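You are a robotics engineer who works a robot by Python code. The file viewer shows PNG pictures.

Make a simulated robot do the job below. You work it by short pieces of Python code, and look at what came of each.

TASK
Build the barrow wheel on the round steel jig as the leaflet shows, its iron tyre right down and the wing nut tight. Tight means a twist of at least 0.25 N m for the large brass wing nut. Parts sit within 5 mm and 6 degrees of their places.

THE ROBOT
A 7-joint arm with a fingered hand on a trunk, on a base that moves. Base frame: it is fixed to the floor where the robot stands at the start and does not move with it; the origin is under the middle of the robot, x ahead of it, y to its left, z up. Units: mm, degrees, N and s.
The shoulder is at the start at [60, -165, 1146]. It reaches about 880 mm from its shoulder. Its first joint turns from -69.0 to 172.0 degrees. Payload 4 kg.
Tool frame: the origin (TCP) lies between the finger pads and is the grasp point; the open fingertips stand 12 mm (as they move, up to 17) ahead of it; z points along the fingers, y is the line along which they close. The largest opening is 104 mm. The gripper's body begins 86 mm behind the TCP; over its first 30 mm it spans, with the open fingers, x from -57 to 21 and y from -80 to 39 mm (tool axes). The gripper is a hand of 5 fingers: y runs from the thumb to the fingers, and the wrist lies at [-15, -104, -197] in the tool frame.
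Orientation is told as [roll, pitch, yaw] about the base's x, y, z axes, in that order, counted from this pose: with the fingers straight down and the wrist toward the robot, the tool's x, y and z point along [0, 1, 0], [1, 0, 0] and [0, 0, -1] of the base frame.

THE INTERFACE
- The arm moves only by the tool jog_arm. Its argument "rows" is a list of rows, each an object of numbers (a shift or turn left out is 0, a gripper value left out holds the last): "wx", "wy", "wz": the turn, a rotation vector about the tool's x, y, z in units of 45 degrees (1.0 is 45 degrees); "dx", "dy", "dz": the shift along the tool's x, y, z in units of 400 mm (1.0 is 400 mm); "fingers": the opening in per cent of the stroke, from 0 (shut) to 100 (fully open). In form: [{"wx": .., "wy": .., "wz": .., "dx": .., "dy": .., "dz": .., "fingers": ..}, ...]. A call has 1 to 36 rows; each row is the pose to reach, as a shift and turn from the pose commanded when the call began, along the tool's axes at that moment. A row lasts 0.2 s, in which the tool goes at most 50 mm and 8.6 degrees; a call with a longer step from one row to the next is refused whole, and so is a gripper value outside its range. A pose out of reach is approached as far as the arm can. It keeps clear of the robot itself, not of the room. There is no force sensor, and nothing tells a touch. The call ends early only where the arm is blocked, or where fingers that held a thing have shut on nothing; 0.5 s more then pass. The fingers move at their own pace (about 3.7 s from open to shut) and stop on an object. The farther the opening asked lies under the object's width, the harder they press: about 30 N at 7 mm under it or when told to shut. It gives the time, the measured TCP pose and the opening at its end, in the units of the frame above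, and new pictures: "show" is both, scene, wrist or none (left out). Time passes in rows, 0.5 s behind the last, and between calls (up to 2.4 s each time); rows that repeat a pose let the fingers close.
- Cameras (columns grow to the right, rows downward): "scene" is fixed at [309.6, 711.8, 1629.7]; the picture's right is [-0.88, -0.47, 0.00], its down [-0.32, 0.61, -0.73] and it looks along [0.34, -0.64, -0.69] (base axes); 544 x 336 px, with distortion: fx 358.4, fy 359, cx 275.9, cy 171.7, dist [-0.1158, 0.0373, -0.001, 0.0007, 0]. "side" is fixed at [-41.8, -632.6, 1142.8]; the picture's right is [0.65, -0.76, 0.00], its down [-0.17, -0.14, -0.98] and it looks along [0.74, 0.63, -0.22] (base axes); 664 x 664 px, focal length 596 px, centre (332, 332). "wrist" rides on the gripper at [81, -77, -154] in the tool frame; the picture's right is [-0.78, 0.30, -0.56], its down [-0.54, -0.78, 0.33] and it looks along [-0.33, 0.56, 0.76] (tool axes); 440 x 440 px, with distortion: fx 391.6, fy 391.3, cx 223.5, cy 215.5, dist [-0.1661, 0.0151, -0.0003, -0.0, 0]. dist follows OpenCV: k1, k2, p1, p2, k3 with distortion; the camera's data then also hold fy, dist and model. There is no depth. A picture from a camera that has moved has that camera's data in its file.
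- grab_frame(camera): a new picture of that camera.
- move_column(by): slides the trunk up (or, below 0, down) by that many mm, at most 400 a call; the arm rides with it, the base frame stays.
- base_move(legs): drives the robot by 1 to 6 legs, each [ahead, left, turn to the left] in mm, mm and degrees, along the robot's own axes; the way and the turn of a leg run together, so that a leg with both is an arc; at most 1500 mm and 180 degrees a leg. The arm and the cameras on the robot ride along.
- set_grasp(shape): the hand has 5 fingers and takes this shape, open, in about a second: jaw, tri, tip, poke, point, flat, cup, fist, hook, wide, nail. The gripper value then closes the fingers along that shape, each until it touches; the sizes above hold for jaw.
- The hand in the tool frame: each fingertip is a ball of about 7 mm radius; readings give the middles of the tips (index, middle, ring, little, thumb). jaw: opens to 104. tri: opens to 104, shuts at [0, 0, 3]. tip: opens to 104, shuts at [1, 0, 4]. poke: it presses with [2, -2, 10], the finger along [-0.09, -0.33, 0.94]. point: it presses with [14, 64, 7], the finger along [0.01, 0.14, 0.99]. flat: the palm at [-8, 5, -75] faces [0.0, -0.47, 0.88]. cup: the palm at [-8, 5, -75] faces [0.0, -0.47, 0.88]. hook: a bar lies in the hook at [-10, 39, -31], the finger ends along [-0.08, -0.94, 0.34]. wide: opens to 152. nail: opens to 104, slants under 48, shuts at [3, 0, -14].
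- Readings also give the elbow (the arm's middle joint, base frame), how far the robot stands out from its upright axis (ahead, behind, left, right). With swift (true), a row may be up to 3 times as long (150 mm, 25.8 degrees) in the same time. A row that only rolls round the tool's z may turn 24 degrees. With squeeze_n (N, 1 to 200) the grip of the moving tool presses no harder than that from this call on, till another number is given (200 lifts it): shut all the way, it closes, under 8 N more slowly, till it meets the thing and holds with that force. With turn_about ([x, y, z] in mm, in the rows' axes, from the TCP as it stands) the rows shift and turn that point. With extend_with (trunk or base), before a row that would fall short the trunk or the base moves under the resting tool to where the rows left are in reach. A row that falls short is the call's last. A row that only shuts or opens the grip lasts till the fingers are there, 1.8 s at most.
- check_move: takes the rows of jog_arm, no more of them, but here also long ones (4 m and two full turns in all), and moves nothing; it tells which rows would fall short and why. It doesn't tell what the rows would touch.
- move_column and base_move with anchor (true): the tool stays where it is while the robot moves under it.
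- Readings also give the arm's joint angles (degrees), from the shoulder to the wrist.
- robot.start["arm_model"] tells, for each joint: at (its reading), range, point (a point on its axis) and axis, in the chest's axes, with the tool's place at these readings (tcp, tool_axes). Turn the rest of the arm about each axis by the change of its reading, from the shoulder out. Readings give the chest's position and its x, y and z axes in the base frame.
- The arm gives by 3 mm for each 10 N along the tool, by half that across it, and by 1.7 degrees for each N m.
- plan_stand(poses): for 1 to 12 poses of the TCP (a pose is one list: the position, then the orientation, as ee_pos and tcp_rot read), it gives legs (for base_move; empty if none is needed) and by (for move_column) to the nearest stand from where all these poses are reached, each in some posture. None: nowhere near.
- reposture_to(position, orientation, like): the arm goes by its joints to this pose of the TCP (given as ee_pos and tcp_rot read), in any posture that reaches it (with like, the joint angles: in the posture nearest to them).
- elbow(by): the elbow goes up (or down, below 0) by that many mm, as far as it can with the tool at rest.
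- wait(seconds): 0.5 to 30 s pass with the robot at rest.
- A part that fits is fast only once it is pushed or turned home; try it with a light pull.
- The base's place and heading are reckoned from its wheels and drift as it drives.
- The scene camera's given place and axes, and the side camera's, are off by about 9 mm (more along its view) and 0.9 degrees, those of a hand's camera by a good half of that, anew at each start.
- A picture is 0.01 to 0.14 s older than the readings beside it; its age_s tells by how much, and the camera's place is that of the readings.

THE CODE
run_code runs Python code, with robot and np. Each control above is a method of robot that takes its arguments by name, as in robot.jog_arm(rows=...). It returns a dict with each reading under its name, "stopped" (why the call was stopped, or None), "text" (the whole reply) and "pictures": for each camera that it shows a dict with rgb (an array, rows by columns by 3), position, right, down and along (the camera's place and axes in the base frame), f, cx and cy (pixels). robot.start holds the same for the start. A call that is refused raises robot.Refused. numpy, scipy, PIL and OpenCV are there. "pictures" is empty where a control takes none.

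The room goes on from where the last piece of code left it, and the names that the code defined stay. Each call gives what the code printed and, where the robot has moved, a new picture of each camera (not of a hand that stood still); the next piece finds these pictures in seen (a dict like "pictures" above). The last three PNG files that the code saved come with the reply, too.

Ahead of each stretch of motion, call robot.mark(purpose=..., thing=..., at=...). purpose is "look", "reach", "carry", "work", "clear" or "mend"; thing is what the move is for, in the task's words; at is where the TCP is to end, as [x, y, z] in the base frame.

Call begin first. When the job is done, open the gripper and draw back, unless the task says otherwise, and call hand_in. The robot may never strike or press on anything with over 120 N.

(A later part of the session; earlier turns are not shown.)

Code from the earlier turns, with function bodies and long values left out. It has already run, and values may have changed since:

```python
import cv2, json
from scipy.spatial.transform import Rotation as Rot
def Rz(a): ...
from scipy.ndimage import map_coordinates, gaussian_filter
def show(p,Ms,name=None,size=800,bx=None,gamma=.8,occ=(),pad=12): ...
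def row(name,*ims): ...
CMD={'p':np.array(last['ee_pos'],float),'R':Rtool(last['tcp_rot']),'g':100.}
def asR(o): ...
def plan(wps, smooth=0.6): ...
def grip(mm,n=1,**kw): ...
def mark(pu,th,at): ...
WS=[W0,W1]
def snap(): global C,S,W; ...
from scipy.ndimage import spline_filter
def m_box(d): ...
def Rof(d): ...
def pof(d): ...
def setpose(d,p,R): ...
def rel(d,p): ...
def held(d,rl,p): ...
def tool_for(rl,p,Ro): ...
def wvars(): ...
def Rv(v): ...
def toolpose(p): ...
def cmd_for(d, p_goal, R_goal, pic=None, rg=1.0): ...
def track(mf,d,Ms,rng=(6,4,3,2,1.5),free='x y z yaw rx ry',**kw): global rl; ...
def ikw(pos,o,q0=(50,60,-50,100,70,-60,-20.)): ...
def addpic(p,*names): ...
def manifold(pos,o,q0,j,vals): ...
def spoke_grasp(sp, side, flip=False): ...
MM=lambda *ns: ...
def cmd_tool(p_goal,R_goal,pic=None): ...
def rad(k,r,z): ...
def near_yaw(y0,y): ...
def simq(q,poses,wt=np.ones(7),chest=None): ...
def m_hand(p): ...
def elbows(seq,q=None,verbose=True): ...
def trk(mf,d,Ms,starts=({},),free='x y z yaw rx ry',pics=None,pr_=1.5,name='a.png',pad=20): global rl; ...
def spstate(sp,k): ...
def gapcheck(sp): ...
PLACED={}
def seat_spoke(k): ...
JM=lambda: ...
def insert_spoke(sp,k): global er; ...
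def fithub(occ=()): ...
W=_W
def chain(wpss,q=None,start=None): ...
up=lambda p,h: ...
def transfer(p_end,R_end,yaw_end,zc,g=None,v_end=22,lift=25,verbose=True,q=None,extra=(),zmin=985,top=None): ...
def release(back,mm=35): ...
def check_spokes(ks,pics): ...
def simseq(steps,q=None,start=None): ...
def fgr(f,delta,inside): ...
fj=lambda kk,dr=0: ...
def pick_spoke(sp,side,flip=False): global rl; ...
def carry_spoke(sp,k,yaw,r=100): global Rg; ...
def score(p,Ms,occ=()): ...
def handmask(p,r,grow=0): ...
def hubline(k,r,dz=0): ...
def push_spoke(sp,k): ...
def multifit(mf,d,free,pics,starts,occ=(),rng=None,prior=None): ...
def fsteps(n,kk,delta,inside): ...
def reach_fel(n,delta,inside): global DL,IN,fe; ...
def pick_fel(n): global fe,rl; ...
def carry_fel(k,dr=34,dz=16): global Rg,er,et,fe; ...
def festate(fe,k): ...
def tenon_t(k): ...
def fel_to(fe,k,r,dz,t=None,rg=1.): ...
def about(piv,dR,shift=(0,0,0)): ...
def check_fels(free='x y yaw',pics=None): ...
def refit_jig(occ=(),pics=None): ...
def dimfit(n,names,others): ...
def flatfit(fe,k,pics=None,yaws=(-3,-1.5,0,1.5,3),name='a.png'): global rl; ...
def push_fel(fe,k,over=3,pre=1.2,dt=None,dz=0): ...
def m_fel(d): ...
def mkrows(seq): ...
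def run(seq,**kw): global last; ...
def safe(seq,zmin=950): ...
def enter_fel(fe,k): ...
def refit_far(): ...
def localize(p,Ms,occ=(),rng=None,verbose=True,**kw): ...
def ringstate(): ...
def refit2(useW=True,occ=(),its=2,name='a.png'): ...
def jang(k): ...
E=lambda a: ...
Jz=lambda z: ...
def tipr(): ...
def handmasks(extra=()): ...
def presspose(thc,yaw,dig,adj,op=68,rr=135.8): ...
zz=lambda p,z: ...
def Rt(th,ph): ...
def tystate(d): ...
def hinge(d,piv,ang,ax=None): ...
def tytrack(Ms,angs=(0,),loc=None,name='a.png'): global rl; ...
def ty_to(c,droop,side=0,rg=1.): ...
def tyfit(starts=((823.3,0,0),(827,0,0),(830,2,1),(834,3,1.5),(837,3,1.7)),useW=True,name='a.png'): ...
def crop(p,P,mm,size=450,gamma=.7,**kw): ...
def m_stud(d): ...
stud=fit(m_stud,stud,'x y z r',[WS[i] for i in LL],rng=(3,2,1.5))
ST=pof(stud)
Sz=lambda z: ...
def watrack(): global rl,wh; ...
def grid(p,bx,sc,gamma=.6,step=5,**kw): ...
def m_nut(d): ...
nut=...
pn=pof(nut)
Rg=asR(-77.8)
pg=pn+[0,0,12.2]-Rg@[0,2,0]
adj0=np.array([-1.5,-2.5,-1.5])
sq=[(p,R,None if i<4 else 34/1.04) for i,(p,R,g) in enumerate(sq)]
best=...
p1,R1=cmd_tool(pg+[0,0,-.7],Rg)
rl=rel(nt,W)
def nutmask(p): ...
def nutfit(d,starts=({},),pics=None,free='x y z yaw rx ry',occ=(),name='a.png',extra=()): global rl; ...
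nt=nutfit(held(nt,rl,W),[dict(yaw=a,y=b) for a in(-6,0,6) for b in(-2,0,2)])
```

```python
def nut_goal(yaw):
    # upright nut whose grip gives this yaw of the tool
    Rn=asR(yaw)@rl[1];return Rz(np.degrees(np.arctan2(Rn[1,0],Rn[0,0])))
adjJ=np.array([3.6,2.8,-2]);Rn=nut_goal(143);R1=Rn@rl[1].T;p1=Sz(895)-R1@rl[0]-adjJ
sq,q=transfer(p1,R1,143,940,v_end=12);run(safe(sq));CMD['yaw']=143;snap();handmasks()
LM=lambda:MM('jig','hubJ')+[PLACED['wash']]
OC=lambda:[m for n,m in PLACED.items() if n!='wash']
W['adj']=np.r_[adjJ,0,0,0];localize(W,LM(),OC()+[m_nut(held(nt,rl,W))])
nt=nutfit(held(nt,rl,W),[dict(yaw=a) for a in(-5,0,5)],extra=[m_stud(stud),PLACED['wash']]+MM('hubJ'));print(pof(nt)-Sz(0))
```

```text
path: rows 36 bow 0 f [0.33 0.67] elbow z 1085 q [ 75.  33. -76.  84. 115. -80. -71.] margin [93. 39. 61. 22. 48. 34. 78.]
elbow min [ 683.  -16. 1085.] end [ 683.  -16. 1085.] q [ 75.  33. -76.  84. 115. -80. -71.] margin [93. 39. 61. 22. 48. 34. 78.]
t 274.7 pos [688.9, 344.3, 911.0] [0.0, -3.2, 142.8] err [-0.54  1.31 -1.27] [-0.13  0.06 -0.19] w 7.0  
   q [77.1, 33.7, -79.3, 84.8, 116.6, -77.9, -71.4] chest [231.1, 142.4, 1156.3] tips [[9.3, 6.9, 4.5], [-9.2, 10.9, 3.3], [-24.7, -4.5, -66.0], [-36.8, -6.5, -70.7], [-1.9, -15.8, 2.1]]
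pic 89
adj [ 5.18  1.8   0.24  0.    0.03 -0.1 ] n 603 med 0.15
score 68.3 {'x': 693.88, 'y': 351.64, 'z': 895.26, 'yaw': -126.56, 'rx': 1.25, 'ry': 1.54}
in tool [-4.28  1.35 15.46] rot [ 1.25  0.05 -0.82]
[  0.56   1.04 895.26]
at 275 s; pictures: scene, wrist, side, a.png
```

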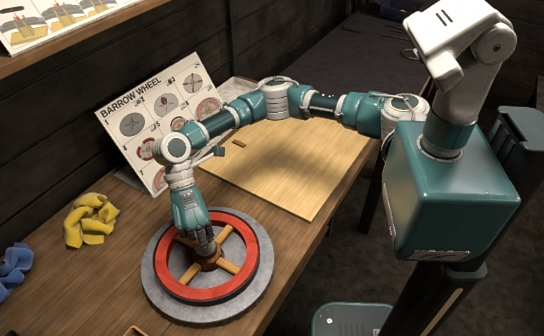

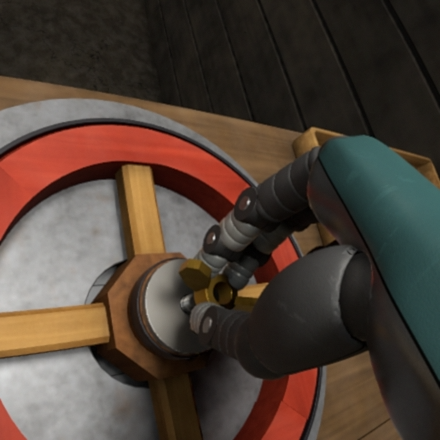

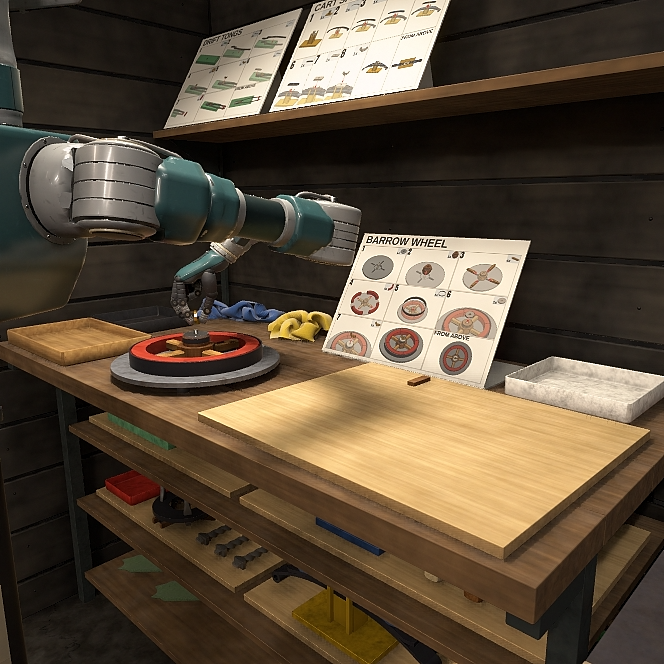

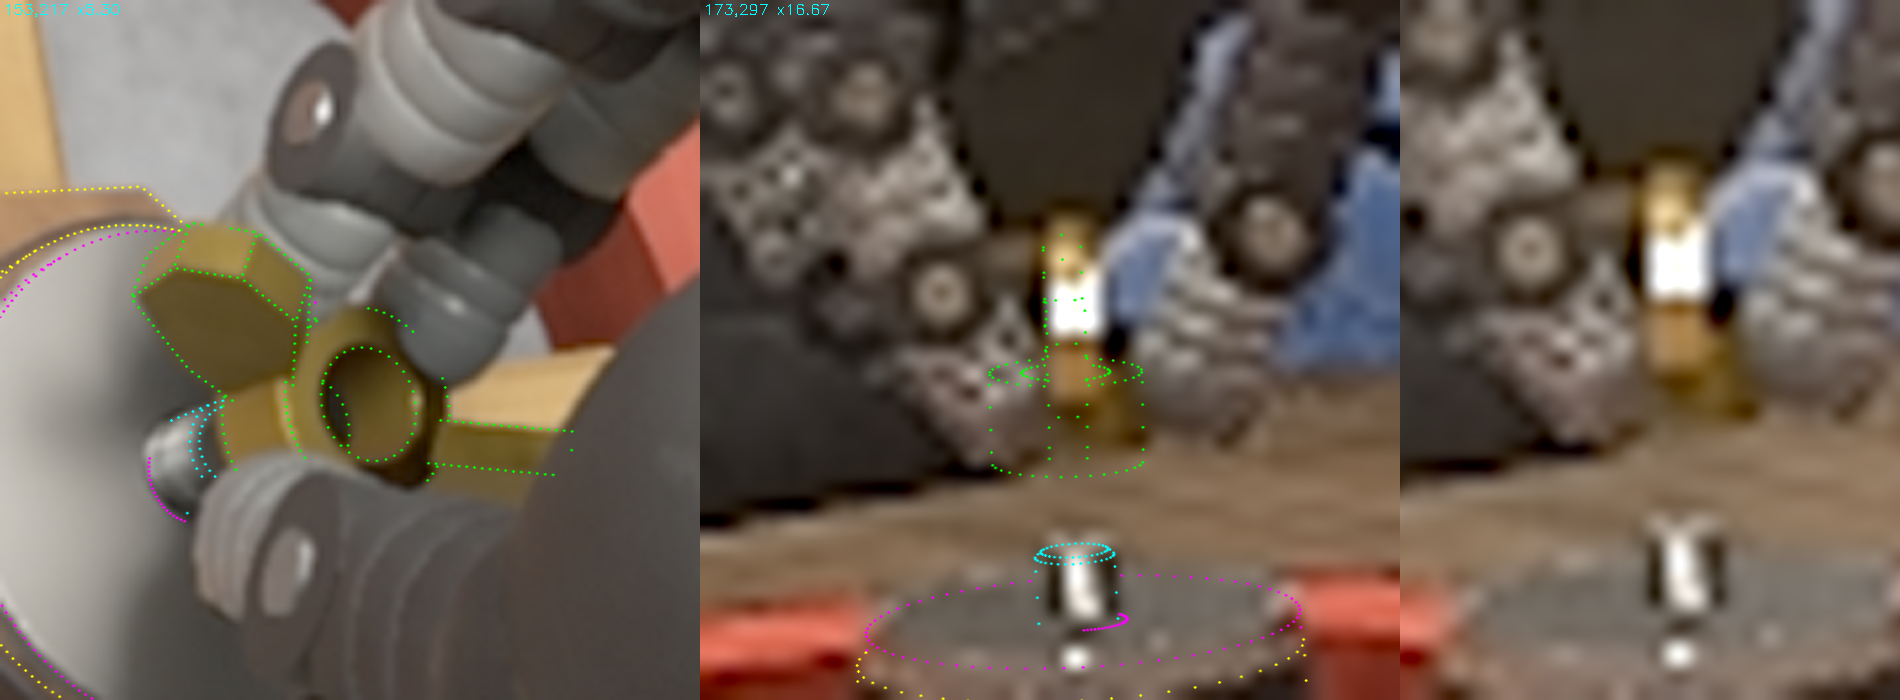

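```python
t,R=toolpose(W);v=W['position']-pof(nt);v/=np.linalg.norm(v);nt=setpose(nt,pof(nt)+v*.7,Rof(nt));rl=rel(nt,W)
p1,R1=cmd_for(nt,Sz(883),Rz(nt['yaw']),rg=.6)
run(safe(plan([(up(p1,6),R1,None,3.5),(p1,R1,None,2.5)])));snap();handmasks()
def nuttrack(starts=({},),adj=None):
    global nt
    W['adj']=WS[-2]['adj'].copy() if adj is None else np.r_[adj,0,0,0]
    if adj is None: localize(W,LM(),OC()+[m_nut(held(nt,rl,W))],rng=(4,2.5,1.5))
    else: localize(W,LM(),OC()+[m_nut(held(nt,rl,W))])
    nt=nutfit(held(nt,rl,W),starts,extra=[m_stud(stud),PLACED['wash']]+MM('hubJ'));print(pof(nt)-Sz(0))
nuttrack()
```

```text
elbow min [ 685.  -17. 1091.] end [ 685.  -17. 1091.] q [ 76.  34. -80.  85. 115. -77. -72.] margin [ 93.  57.  67.  58.  47.  37. 100.]
t 276.4 pos [688.4, 342.0, 899.6] [-0.3, -2.1, 143.0] err [-0.2  -0.56  0.11] [ 0.2  -0.07 -0.02] w 7.0  
   q [76.3, 33.7, -79.9, 85.3, 114.9, -77.0, -71.6] chest [231.1, 142.4, 1156.3] tips [[9.3, 6.9, 4.5], [-9.2, 10.9, 3.3], [-24.7, -4.5, -66.0], [-36.8, -6.5, -70.7], [-1.9, -15.8, 2.1]]
pic 90
adj [ 3.2   2.   -1.32  0.06 -0.1  -0.12] n 567 med 0.15
score 76.4 {'x': 693.1, 'y': 349.44, 'z': 883.71, 'yaw': -125.99, 'rx': 0.02, 'ry': 1.13}
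in tool [-3.63  1.18 15.12] rot [ 1.1   1.04 -1.15]
[ -0.22  -1.16 883.71]
at 276 s; pictures: scene, wrist, side, a.png
```

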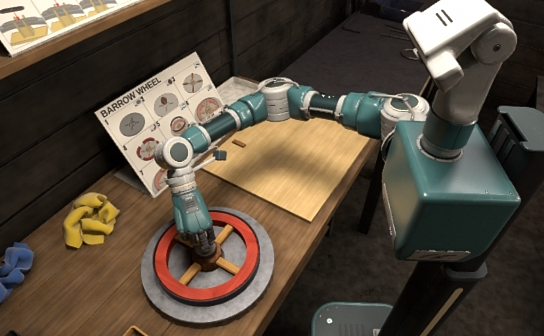

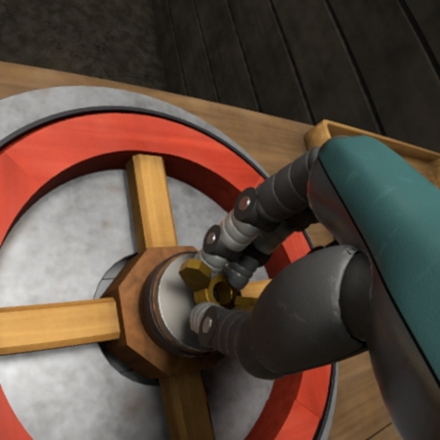

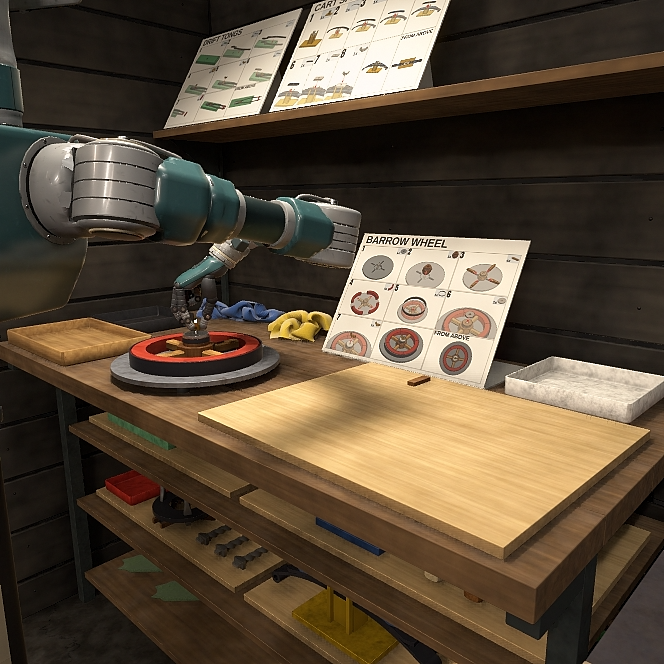

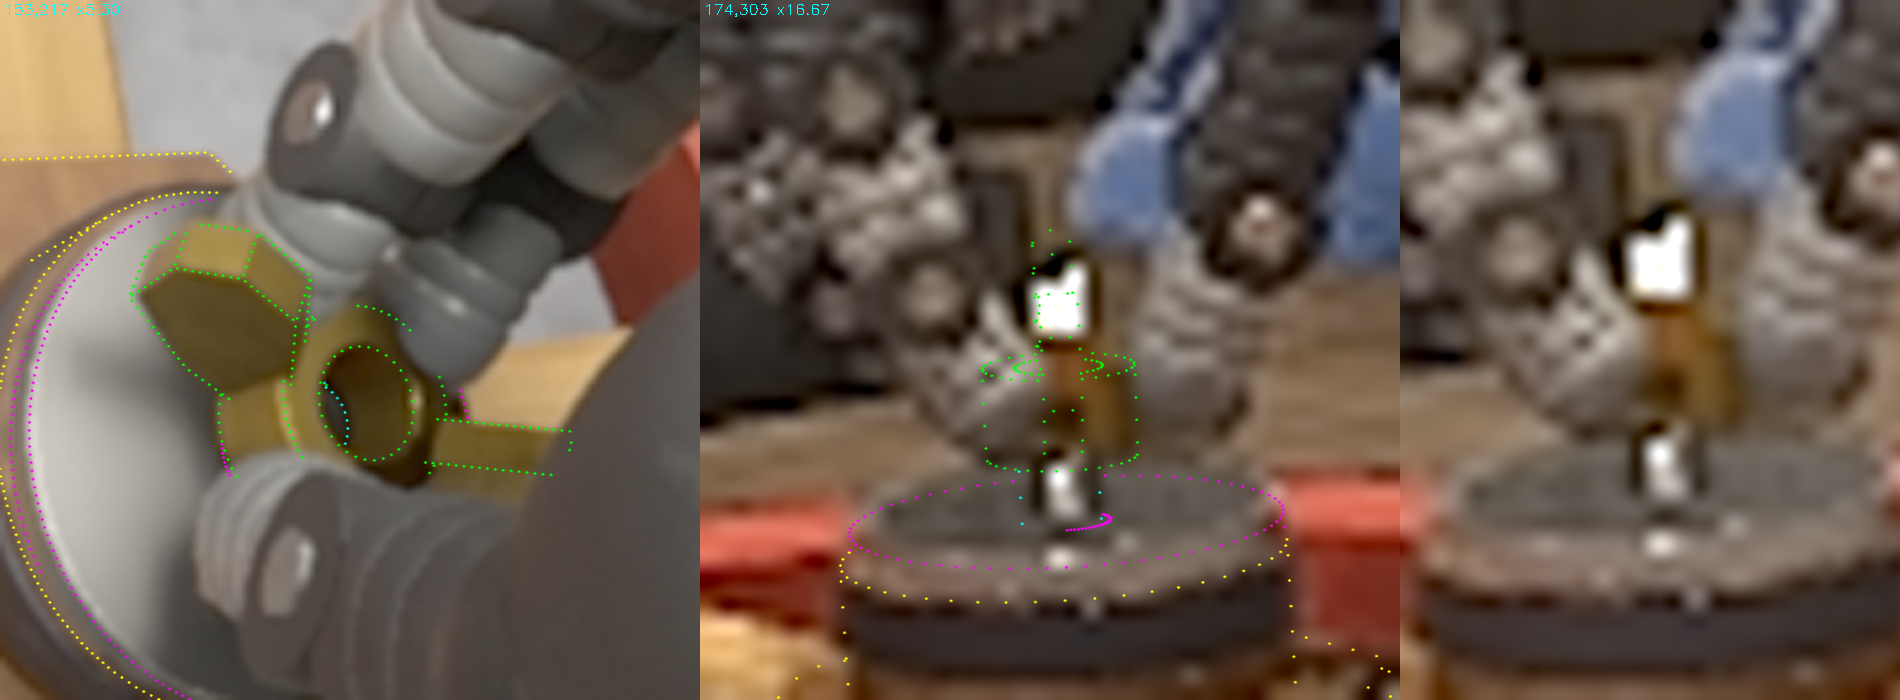

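```python
p1=CMD['p']+[.3,.9,-4.2]
run(safe(plan([(CMD['p']+[.3,.9,-.5],None,None,1.5),(p1,None,None,1.5)])));snap();handmasks();nuttrack()
```

```text
elbow min [ 684.  -16. 1088.] end [ 684.  -16. 1088.] q [ 76.  34. -80.  85. 115. -77. -72.] margin [ 94.  57.  67.  59.  49.  38. 100.]
t 278.1 pos [687.9, 343.0, 896.7] [-0.1, -2.0, 143.0] err [-1.   -0.46  1.41] [-0.02 -0.03 -0.01] w 6.6  
   q [76.0, 33.3, -79.9, 84.6, 114.8, -77.2, -72.0] chest [228.3, 141.8, 1156.9] tips [[8.3, 5.6, 4.7], [-9.2, 10.9, 3.3], [-24.7, -4.5, -66.0], [-36.8, -6.5, -70.7], [-1.1, -14.6, 3.5]]
pic 91
adj [ 2.73  1.57 -1.48  0.06 -0.02 -0.11] n 608 med 0.14
score 65.7 {'x': 693.2, 'y': 351.47, 'z': 880.57, 'yaw': -123.51, 'rx': -0.08, 'ry': 0.77}
in tool [-4.15  1.59 15.13] rot [ 1.57  0.77 -3.59]
[ -0.12   0.87 880.57]
at 278 s; pictures: scene, wrist, side, a.png
```

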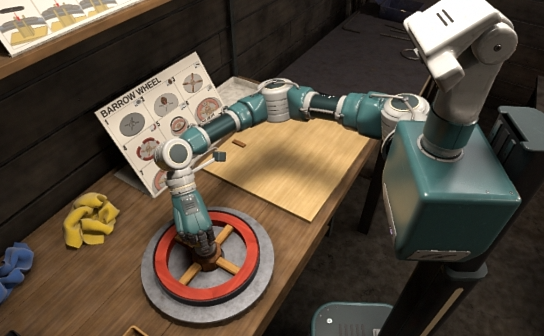

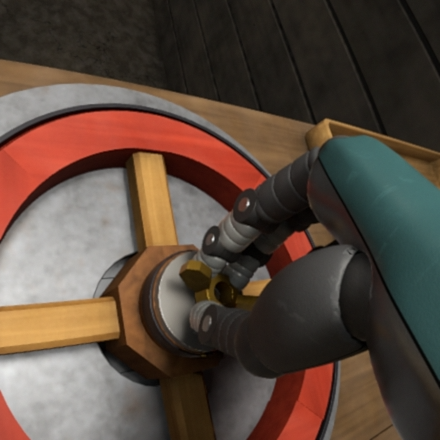

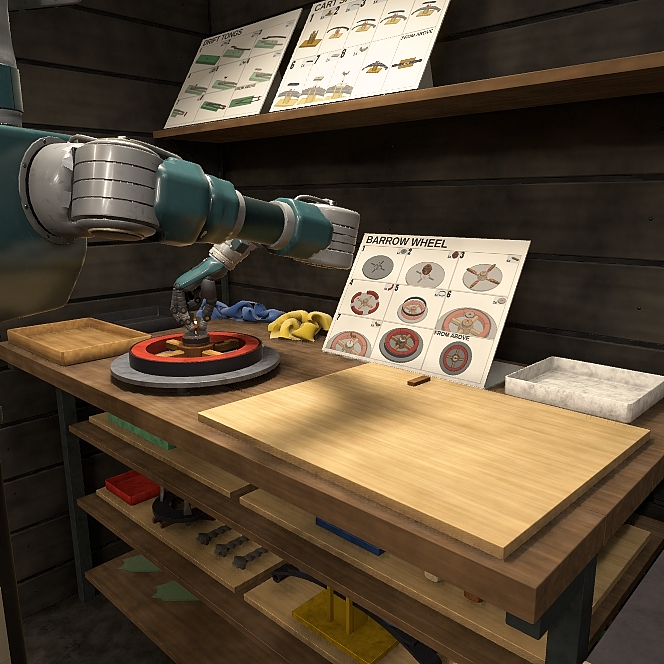

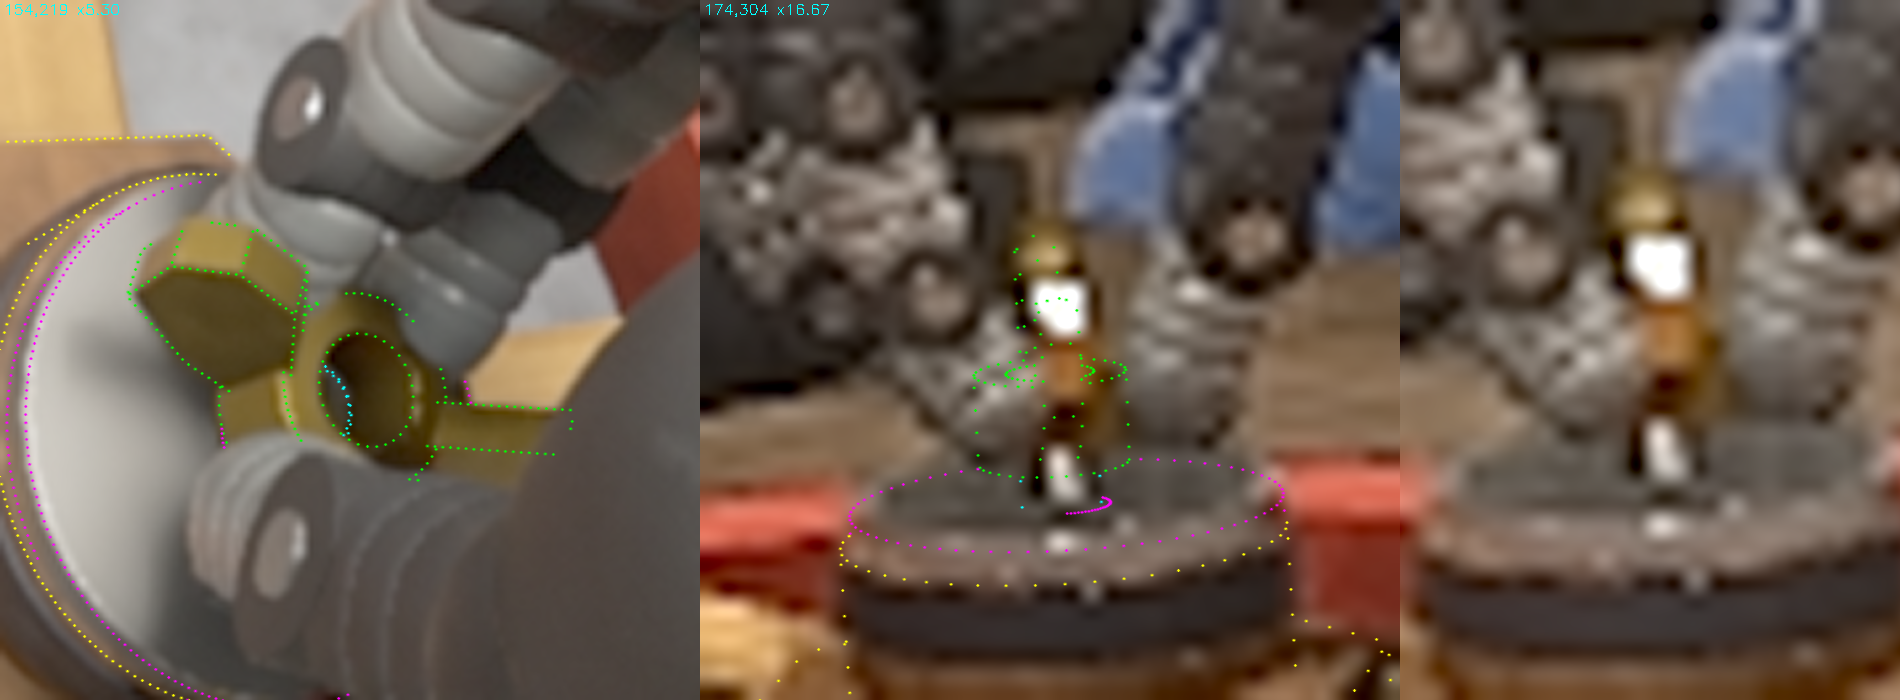

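```python
for i in(39,91,90,89,85,84,83,27,60,33,9): print(i,np.round(WS[i]['r']['tcp_rot'][2]),np.round(WS[i]['r']['ee_pos']),(toolpose(WS[i])[0]-WS[i]['r']['ee_pos']).round(1))
def turnseq(ang,shift,off=None,step=7.5):
    off=np.array([-3.7,1.1,14.3]) if off is None else off
    piv=CMD['p']+CMD['R']@off;n=int(np.ceil(abs(ang)/step))+1;s=np.r_[.5,np.ones(n-2),.5].cumsum();s/=s[-1]
    return [(piv+np.array(shift)*u-Rz(ang*u)@CMD['R']@off,Rz(ang*u)@CMD['R'],None) for u in s]
d=np.mean([toolpose(WS[i])[0]-WS[i]['r']['ee_pos'] for i in(83,84,85)],0)-np.mean([toolpose(WS[i])[0]-WS[i]['r']['ee_pos'] for i in(89,90,91)],0);print(d)
sq=turnseq(-63,-d+[0,0,-.4]);mark('work','wing nut',sq[-1][0])
run(safe(sq));CMD['yaw']-=63;snap();handmasks();nuttrack([dict(yaw=a) for a in(-5,0,5,10)],adj=[2,2,-2])
```

```text
39 176.0 [689. 268. 844.] [ 2.7  4.3 -2. ]
91 143.0 [688. 343. 897.] [ 4.5  3.8 -1.1]
90 143.0 [688. 342. 900.] [ 3.8  3.4 -0.8]
89 143.0 [689. 344. 911.] [ 4.1  2.6 -0.4]
85 80.0 [692. 346. 880.] [ 1.5  2.4 -1.2]
84 80.0 [692. 347. 886.] [1.8 2.1 0.1]
83 80.0 [690. 347. 903.] [ 2.6  1.5 -1.1]
27 80.0 [750. 343. 844.] [ 1.5  2.7 -2. ]
60 73.0 [730. 453. 840.] [ 2.8  5.1 -2. ]
33 -3.0 [697. 423. 843.] [-0.3  3.9 -2.2]
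9 42.0 [690. 348. 973.] [0.9 1.4 0.1]
[-2.17 -1.26  0.07]
elbow min [ 681.  -22. 1088.] end [ 670.  -84. 1106.] q [ 78.  46. -87. 112.  71. -49.  15.] margin [ 92.  58.  60.  32.  50.  40. 103.]
t 280.6 pos [687.8, 348.4, 894.9] [0.1, -2.1, 79.9] err [-0.28  0.67  0.08] [ 0.09  0.18 -0.1 ] w 6.7  
   q [79.7, 45.2, -89.0, 112.1, 70.6, -48.9, 16.2] chest [227.8, 141.3, 1156.5] tips [[8.9, 5.7, 2.9], [-9.3, 11.1, 2.9], [-24.7, -4.5, -66.0], [-36.8, -6.5, -70.7], [-1.1, -14.6, 3.5]]
pic 92
adj [ 1.83  0.63 -0.6  -0.05 -0.04 -0.02] n 593 med 0.15
score 63.8 {'x': 694.9, 'y': 351.04, 'z': 880.15, 'yaw': 175.34, 'rx': -0.04, 'ry': 0.19}
in tool [-4.72  0.91 15.04] rot [ 2.18  0.28 -5.56]
[  1.58   0.44 880.15]
at 281 s; pictures: scene, wrist, side, a.png
```

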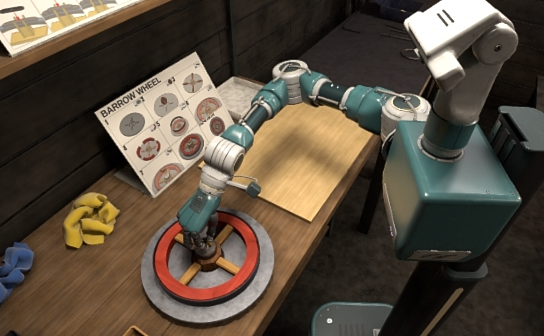

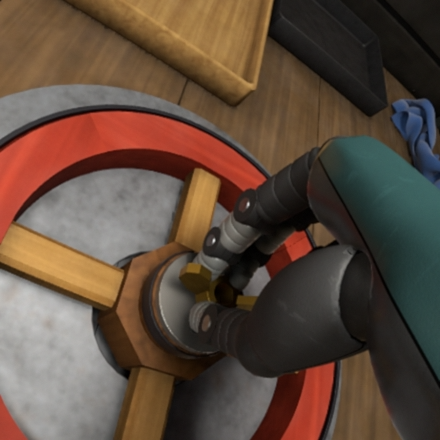

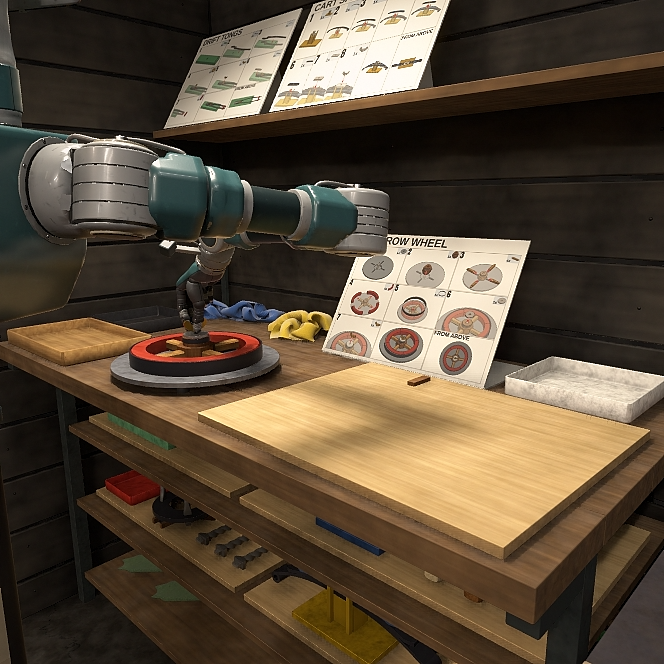

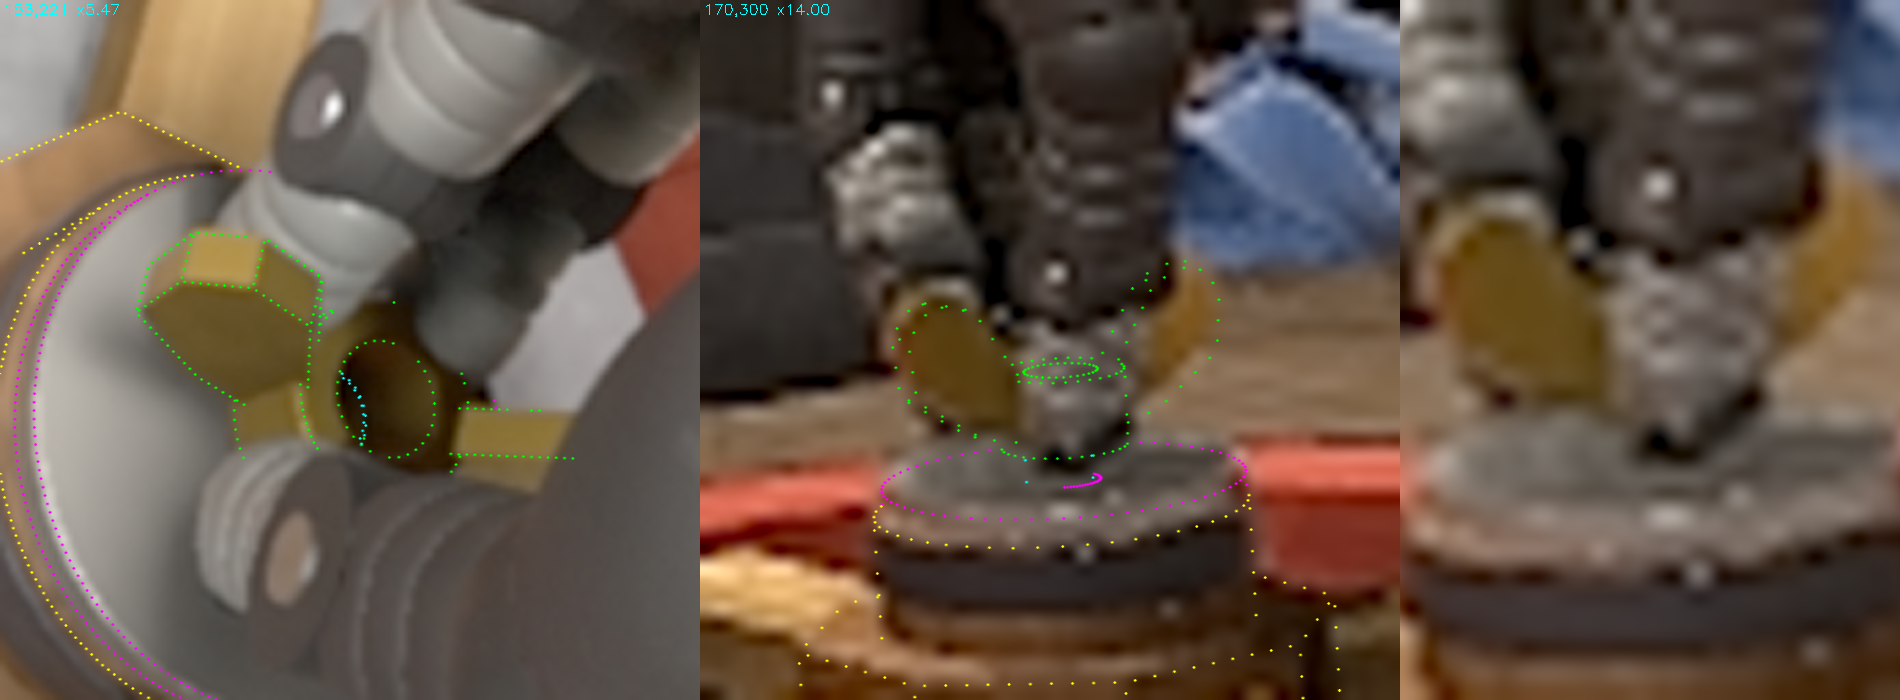

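```python
def nutaxis(yaw0,zs=(882,),ys=(0,),name='a.png',pics=None,z0=0):
    d=dict(nut,x=ST[0]+.15,y=ST[1]-.2,z=zs[0],yaw=yaw0,rx=0,ry=0)
    return nutfit(d,[dict(z=z-zs[0],yaw=a) for z in zs for a in ys],free='z yaw',pics=pics,extra=[m_stud(stud),PLACED['wash']]+MM('hubJ'),name=name)
n1=nutaxis(175.3,(882,881,883))
sq=turnseq(-84,[2.0,-.6,-1.0],off=np.array([-3.9,.6,13.5]));mark('work','wing nut',sq[-1][0])
run(safe(sq));CMD['yaw']-=84;snap();handmasks();nt=n1;nuttrack([dict(yaw=a) for a in(-5,0,5,10)],adj=[-1,3,-2])
nt=nutaxis(nt['yaw'],(881,880,882,883))
```

```text
score 50.6 {'z': 882.75, 'yaw': 176.66}
in tool [-3.43  0.13 12.41] rot [ 2.11  0.12 -6.9 ]
elbow min [ 678.   40. 1067.] end [ 678.   40. 1067.] q [  73.   24.  -84.  112.   38. -109.  107.] margin [91. 47. 58. 25. 97.  6. 65.]
t 283.7 pos [693.1, 351.4, 895.4] [0.0, -2.1, -4.2] err [-0.23 -0.1   1.58] [ 0.09 -0.07 -0.21] w 7.9  
   q [73.9, 23.6, -84.6, 111.8, 38.8, -109.6, 107.9] chest [227.8, 142.1, 1156.9] tips [[8.4, 5.2, 3.4], [-9.2, 11.0, 4.2], [-24.7, -4.5, -66.0], [-36.8, -6.5, -70.7], [-2.0, -15.7, 2.8]]
pic 93
adj [-1.2   3.93  0.24  0.07 -0.06 -0.02] n 568 med 0.2
score 63.2 {'x': 695.1, 'y': 348.32, 'z': 877.98, 'yaw': 94.75, 'rx': 0.95, 'ry': 1.62}
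in tool [-6.13  2.02 16.67] rot [ 3.69  1.06 -8.93]
[  1.78  -2.29 877.98]
score 44.5 {'z': 882.68, 'yaw': 95.18}
in tool [-4.16  0.41 11.91] rot [ 2.08  0.11 -9.39]
at 284 s; pictures: scene, wrist, side, a.png
```

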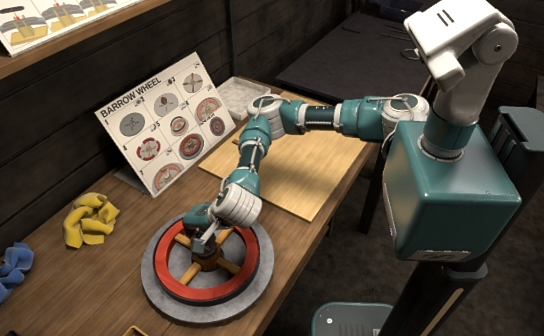

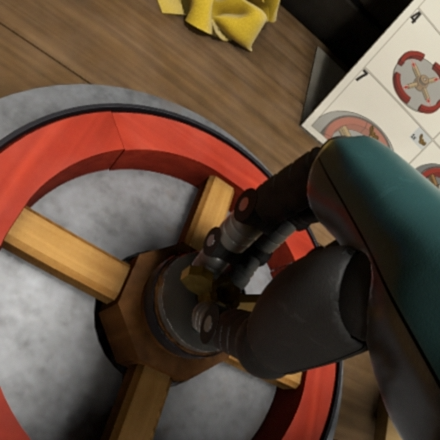

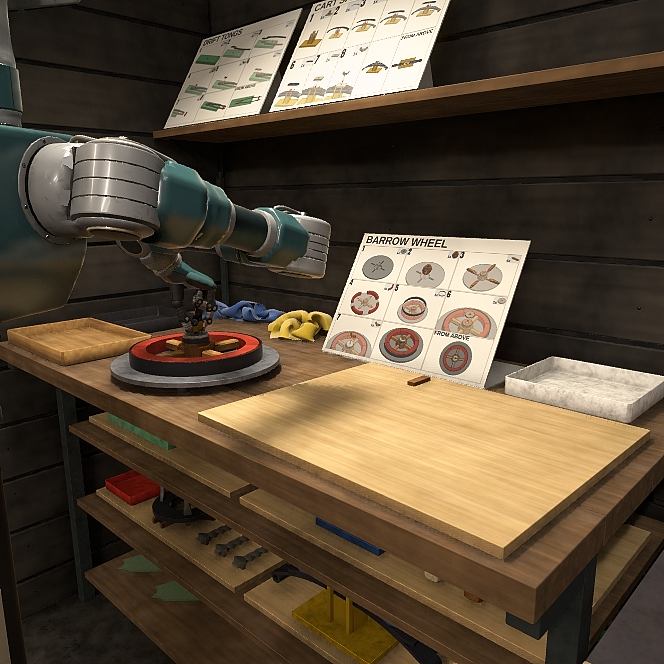

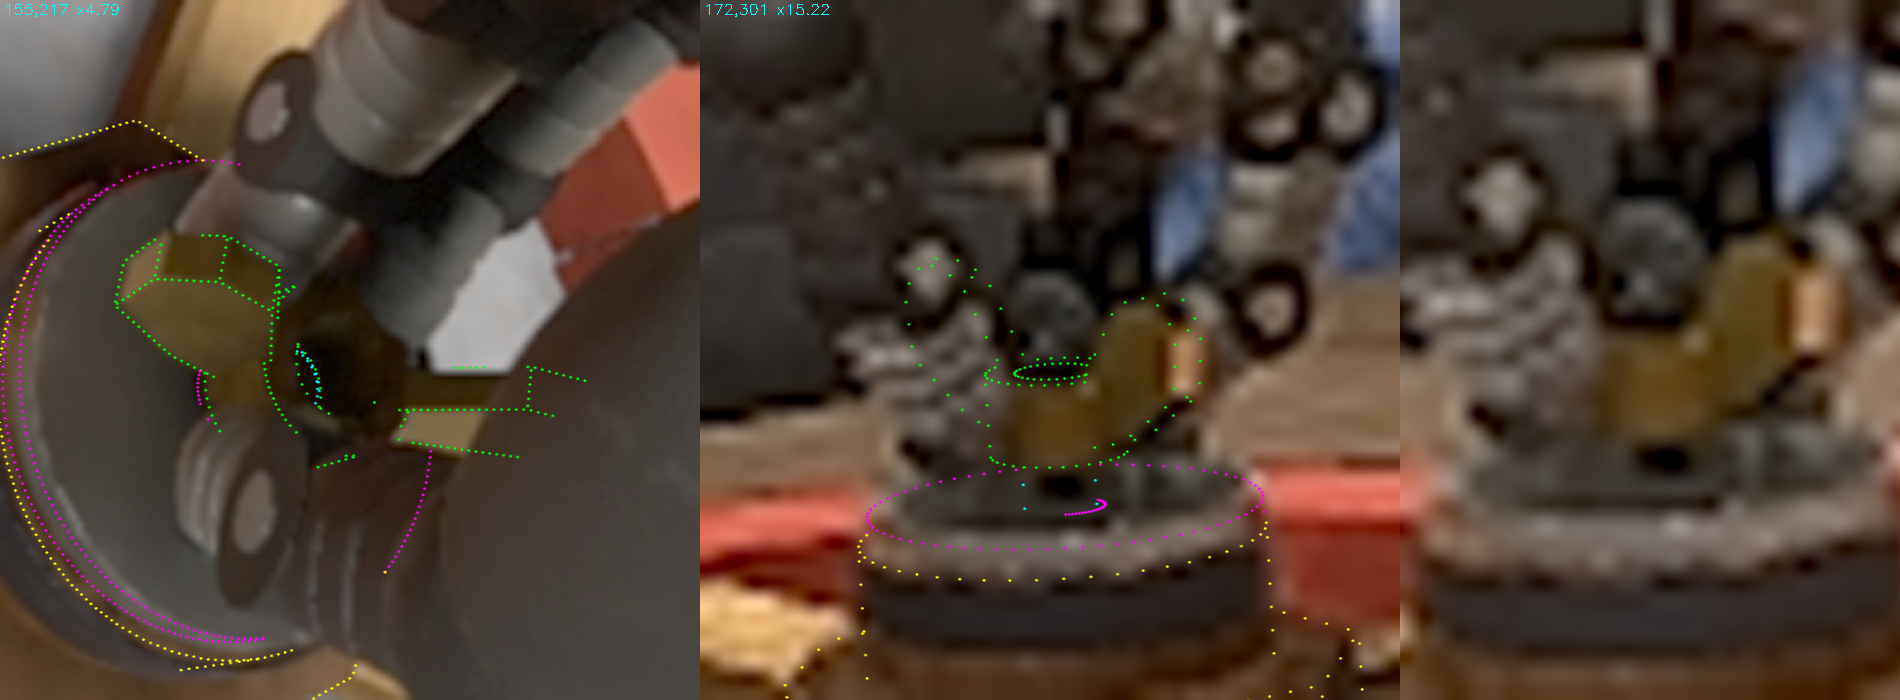

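```python
pT=CMD['p'].copy();mark('work','wing nut',up(pT,3.8))
run(plan([(up(pT,3.8),None,None,1.5)],0));snap();handmasks()
W['adj']=WS[-2]['adj'].copy();localize(W,LM(),OC()+[m_nut(nt)],rng=(4,2.5,1.5));print(toolpose(W)[0]-toolpose(WS[-2])[0])
n2=nutaxis(nt['yaw'],(882.7,884,885))
row('b.png',crop(WS[-2]['S'],Sz(888),40,600,.55),crop(S,Sz(888),40,600,.55))
```

```text
t 284.5 pos [692.2, 352.2, 895.7] [-0.3, -2.0, -4.0] err [-1.13  0.7  -1.92] [-0.2   0.05 -0.02] w 7.7  
   q [78.6, 23.8, -89.3, 111.9, 43.0, -107.0, 111.1] chest [229.3, 143.4, 1156.3] tips [[8.0, 5.7, 3.3], [-9.6, 12.7, 3.9], [-24.7, -4.5, -66.0], [-36.8, -6.5, -70.7], [-0.7, -15.5, 3.2]]
pic 94
adj [-0.21  5.18 -0.63 -0.15  0.08 -0.06] n 568 med 0.23
[-0.26  0.29  1.64]
score 56.6 {'z': 883.12, 'yaw': 94.51}
in tool [-4.31  0.69 13.16] rot [ 1.81  0.66 -8.54]
at 284 s; pictures: scene, wrist, side, a.png, b.png
```

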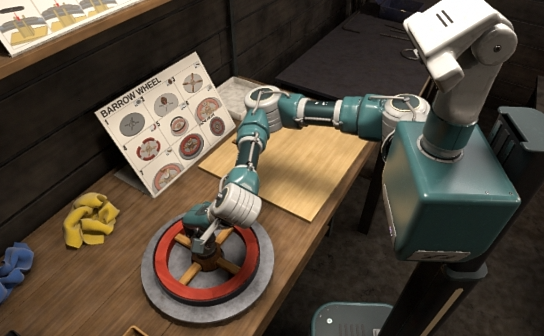

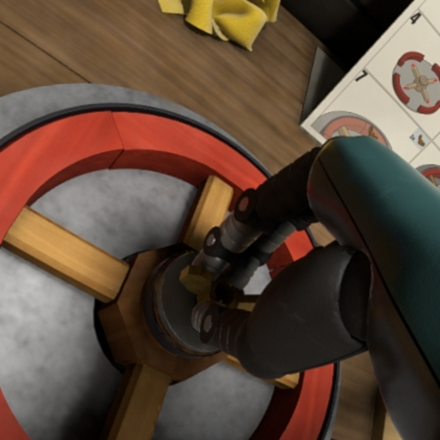

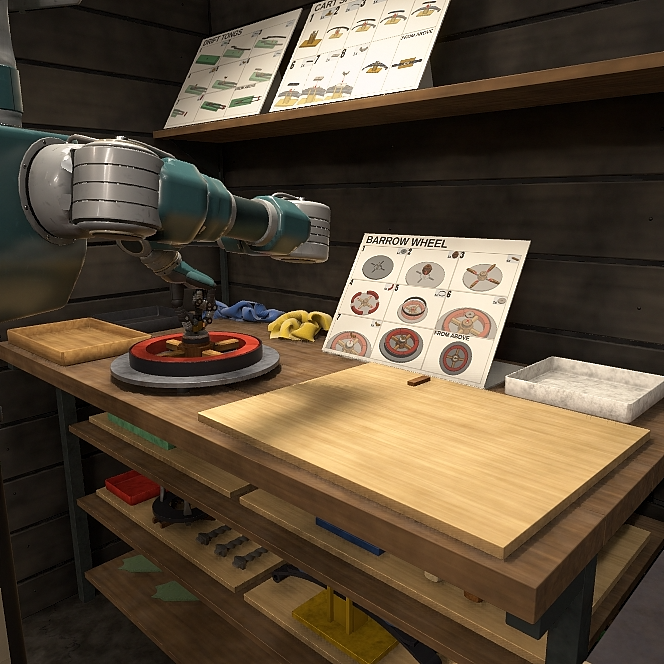

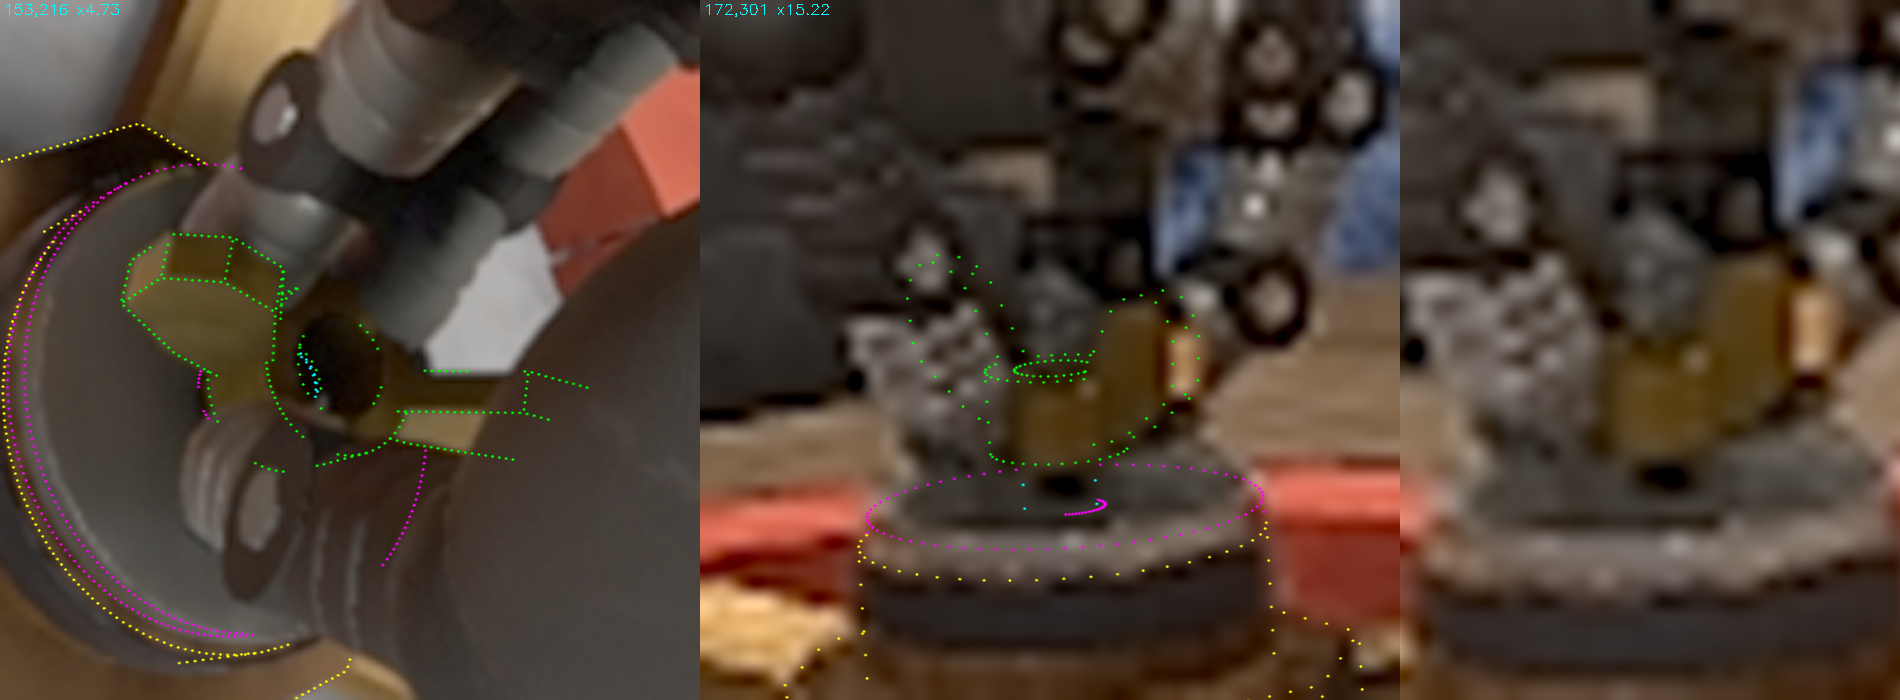

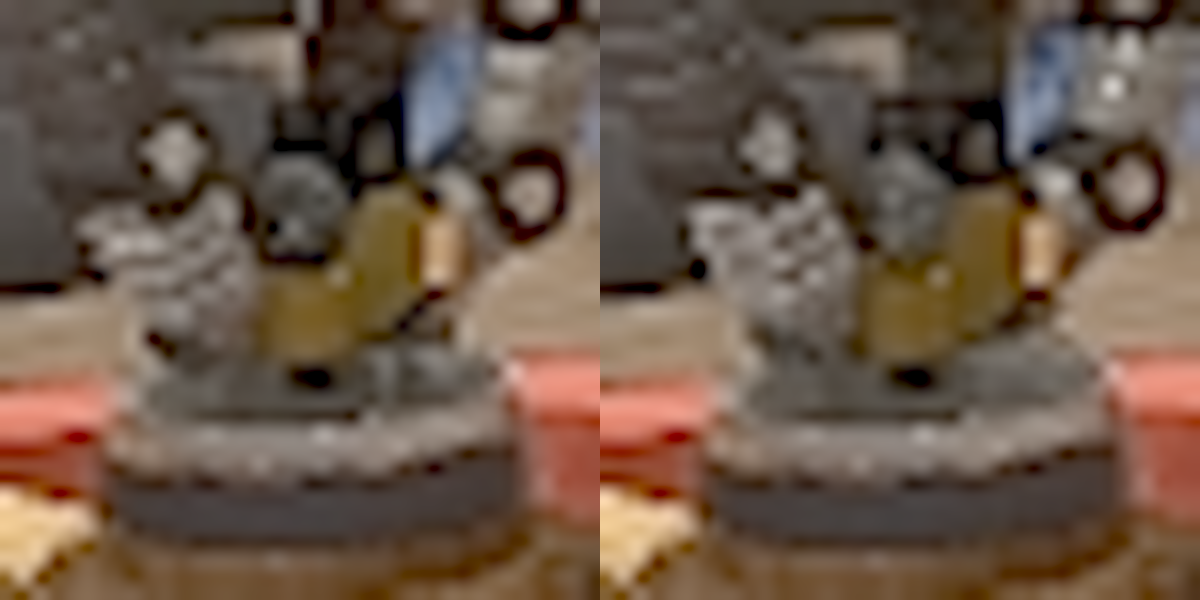

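```python
mark('work','wing nut',up(pT,5.8))
run(plan([(up(pT,5.8),None,None,1.5)],0));snap();handmasks()
W['adj']=WS[-2]['adj'].copy();localize(W,LM(),OC()+[m_nut(nt)],rng=(4,2.5,1.5));print(toolpose(W)[0]-toolpose(WS[-3])[0])
n2=nutaxis(nt['yaw'],(882.7,884,885))
row('b.png',*[crop(WS[i]['S'],Sz(888),40,600,.55) for i in(-3,-2,-1)])
```

```text
t 285.1 pos [692.3, 352.4, 896.1] [-0.4, -1.9, -3.9] err [-1.03  0.9  -3.52] [-0.29  0.16  0.08] w 7.7  
   q [78.7, 23.8, -89.2, 111.8, 43.1, -107.1, 111.0] chest [229.7, 143.3, 1156.4] tips [[8.0, 5.7, 3.3], [-9.6, 12.7, 3.9], [-24.7, -4.5, -66.0], [-36.8, -6.5, -70.7], [-0.7, -15.5, 3.2]]
pic 95
adj [-0.16  5.17 -0.64 -0.14  0.11 -0.07] n 559 med 0.22
[-0.08  0.54  2.06]
score 52.2 {'z': 883.14, 'yaw': 94.23}
in tool [-4.56  0.53 13.57] rot [ 1.72  0.69 -8.21]
at 285 s; pictures: scene, wrist, side, a.png, b.png
```

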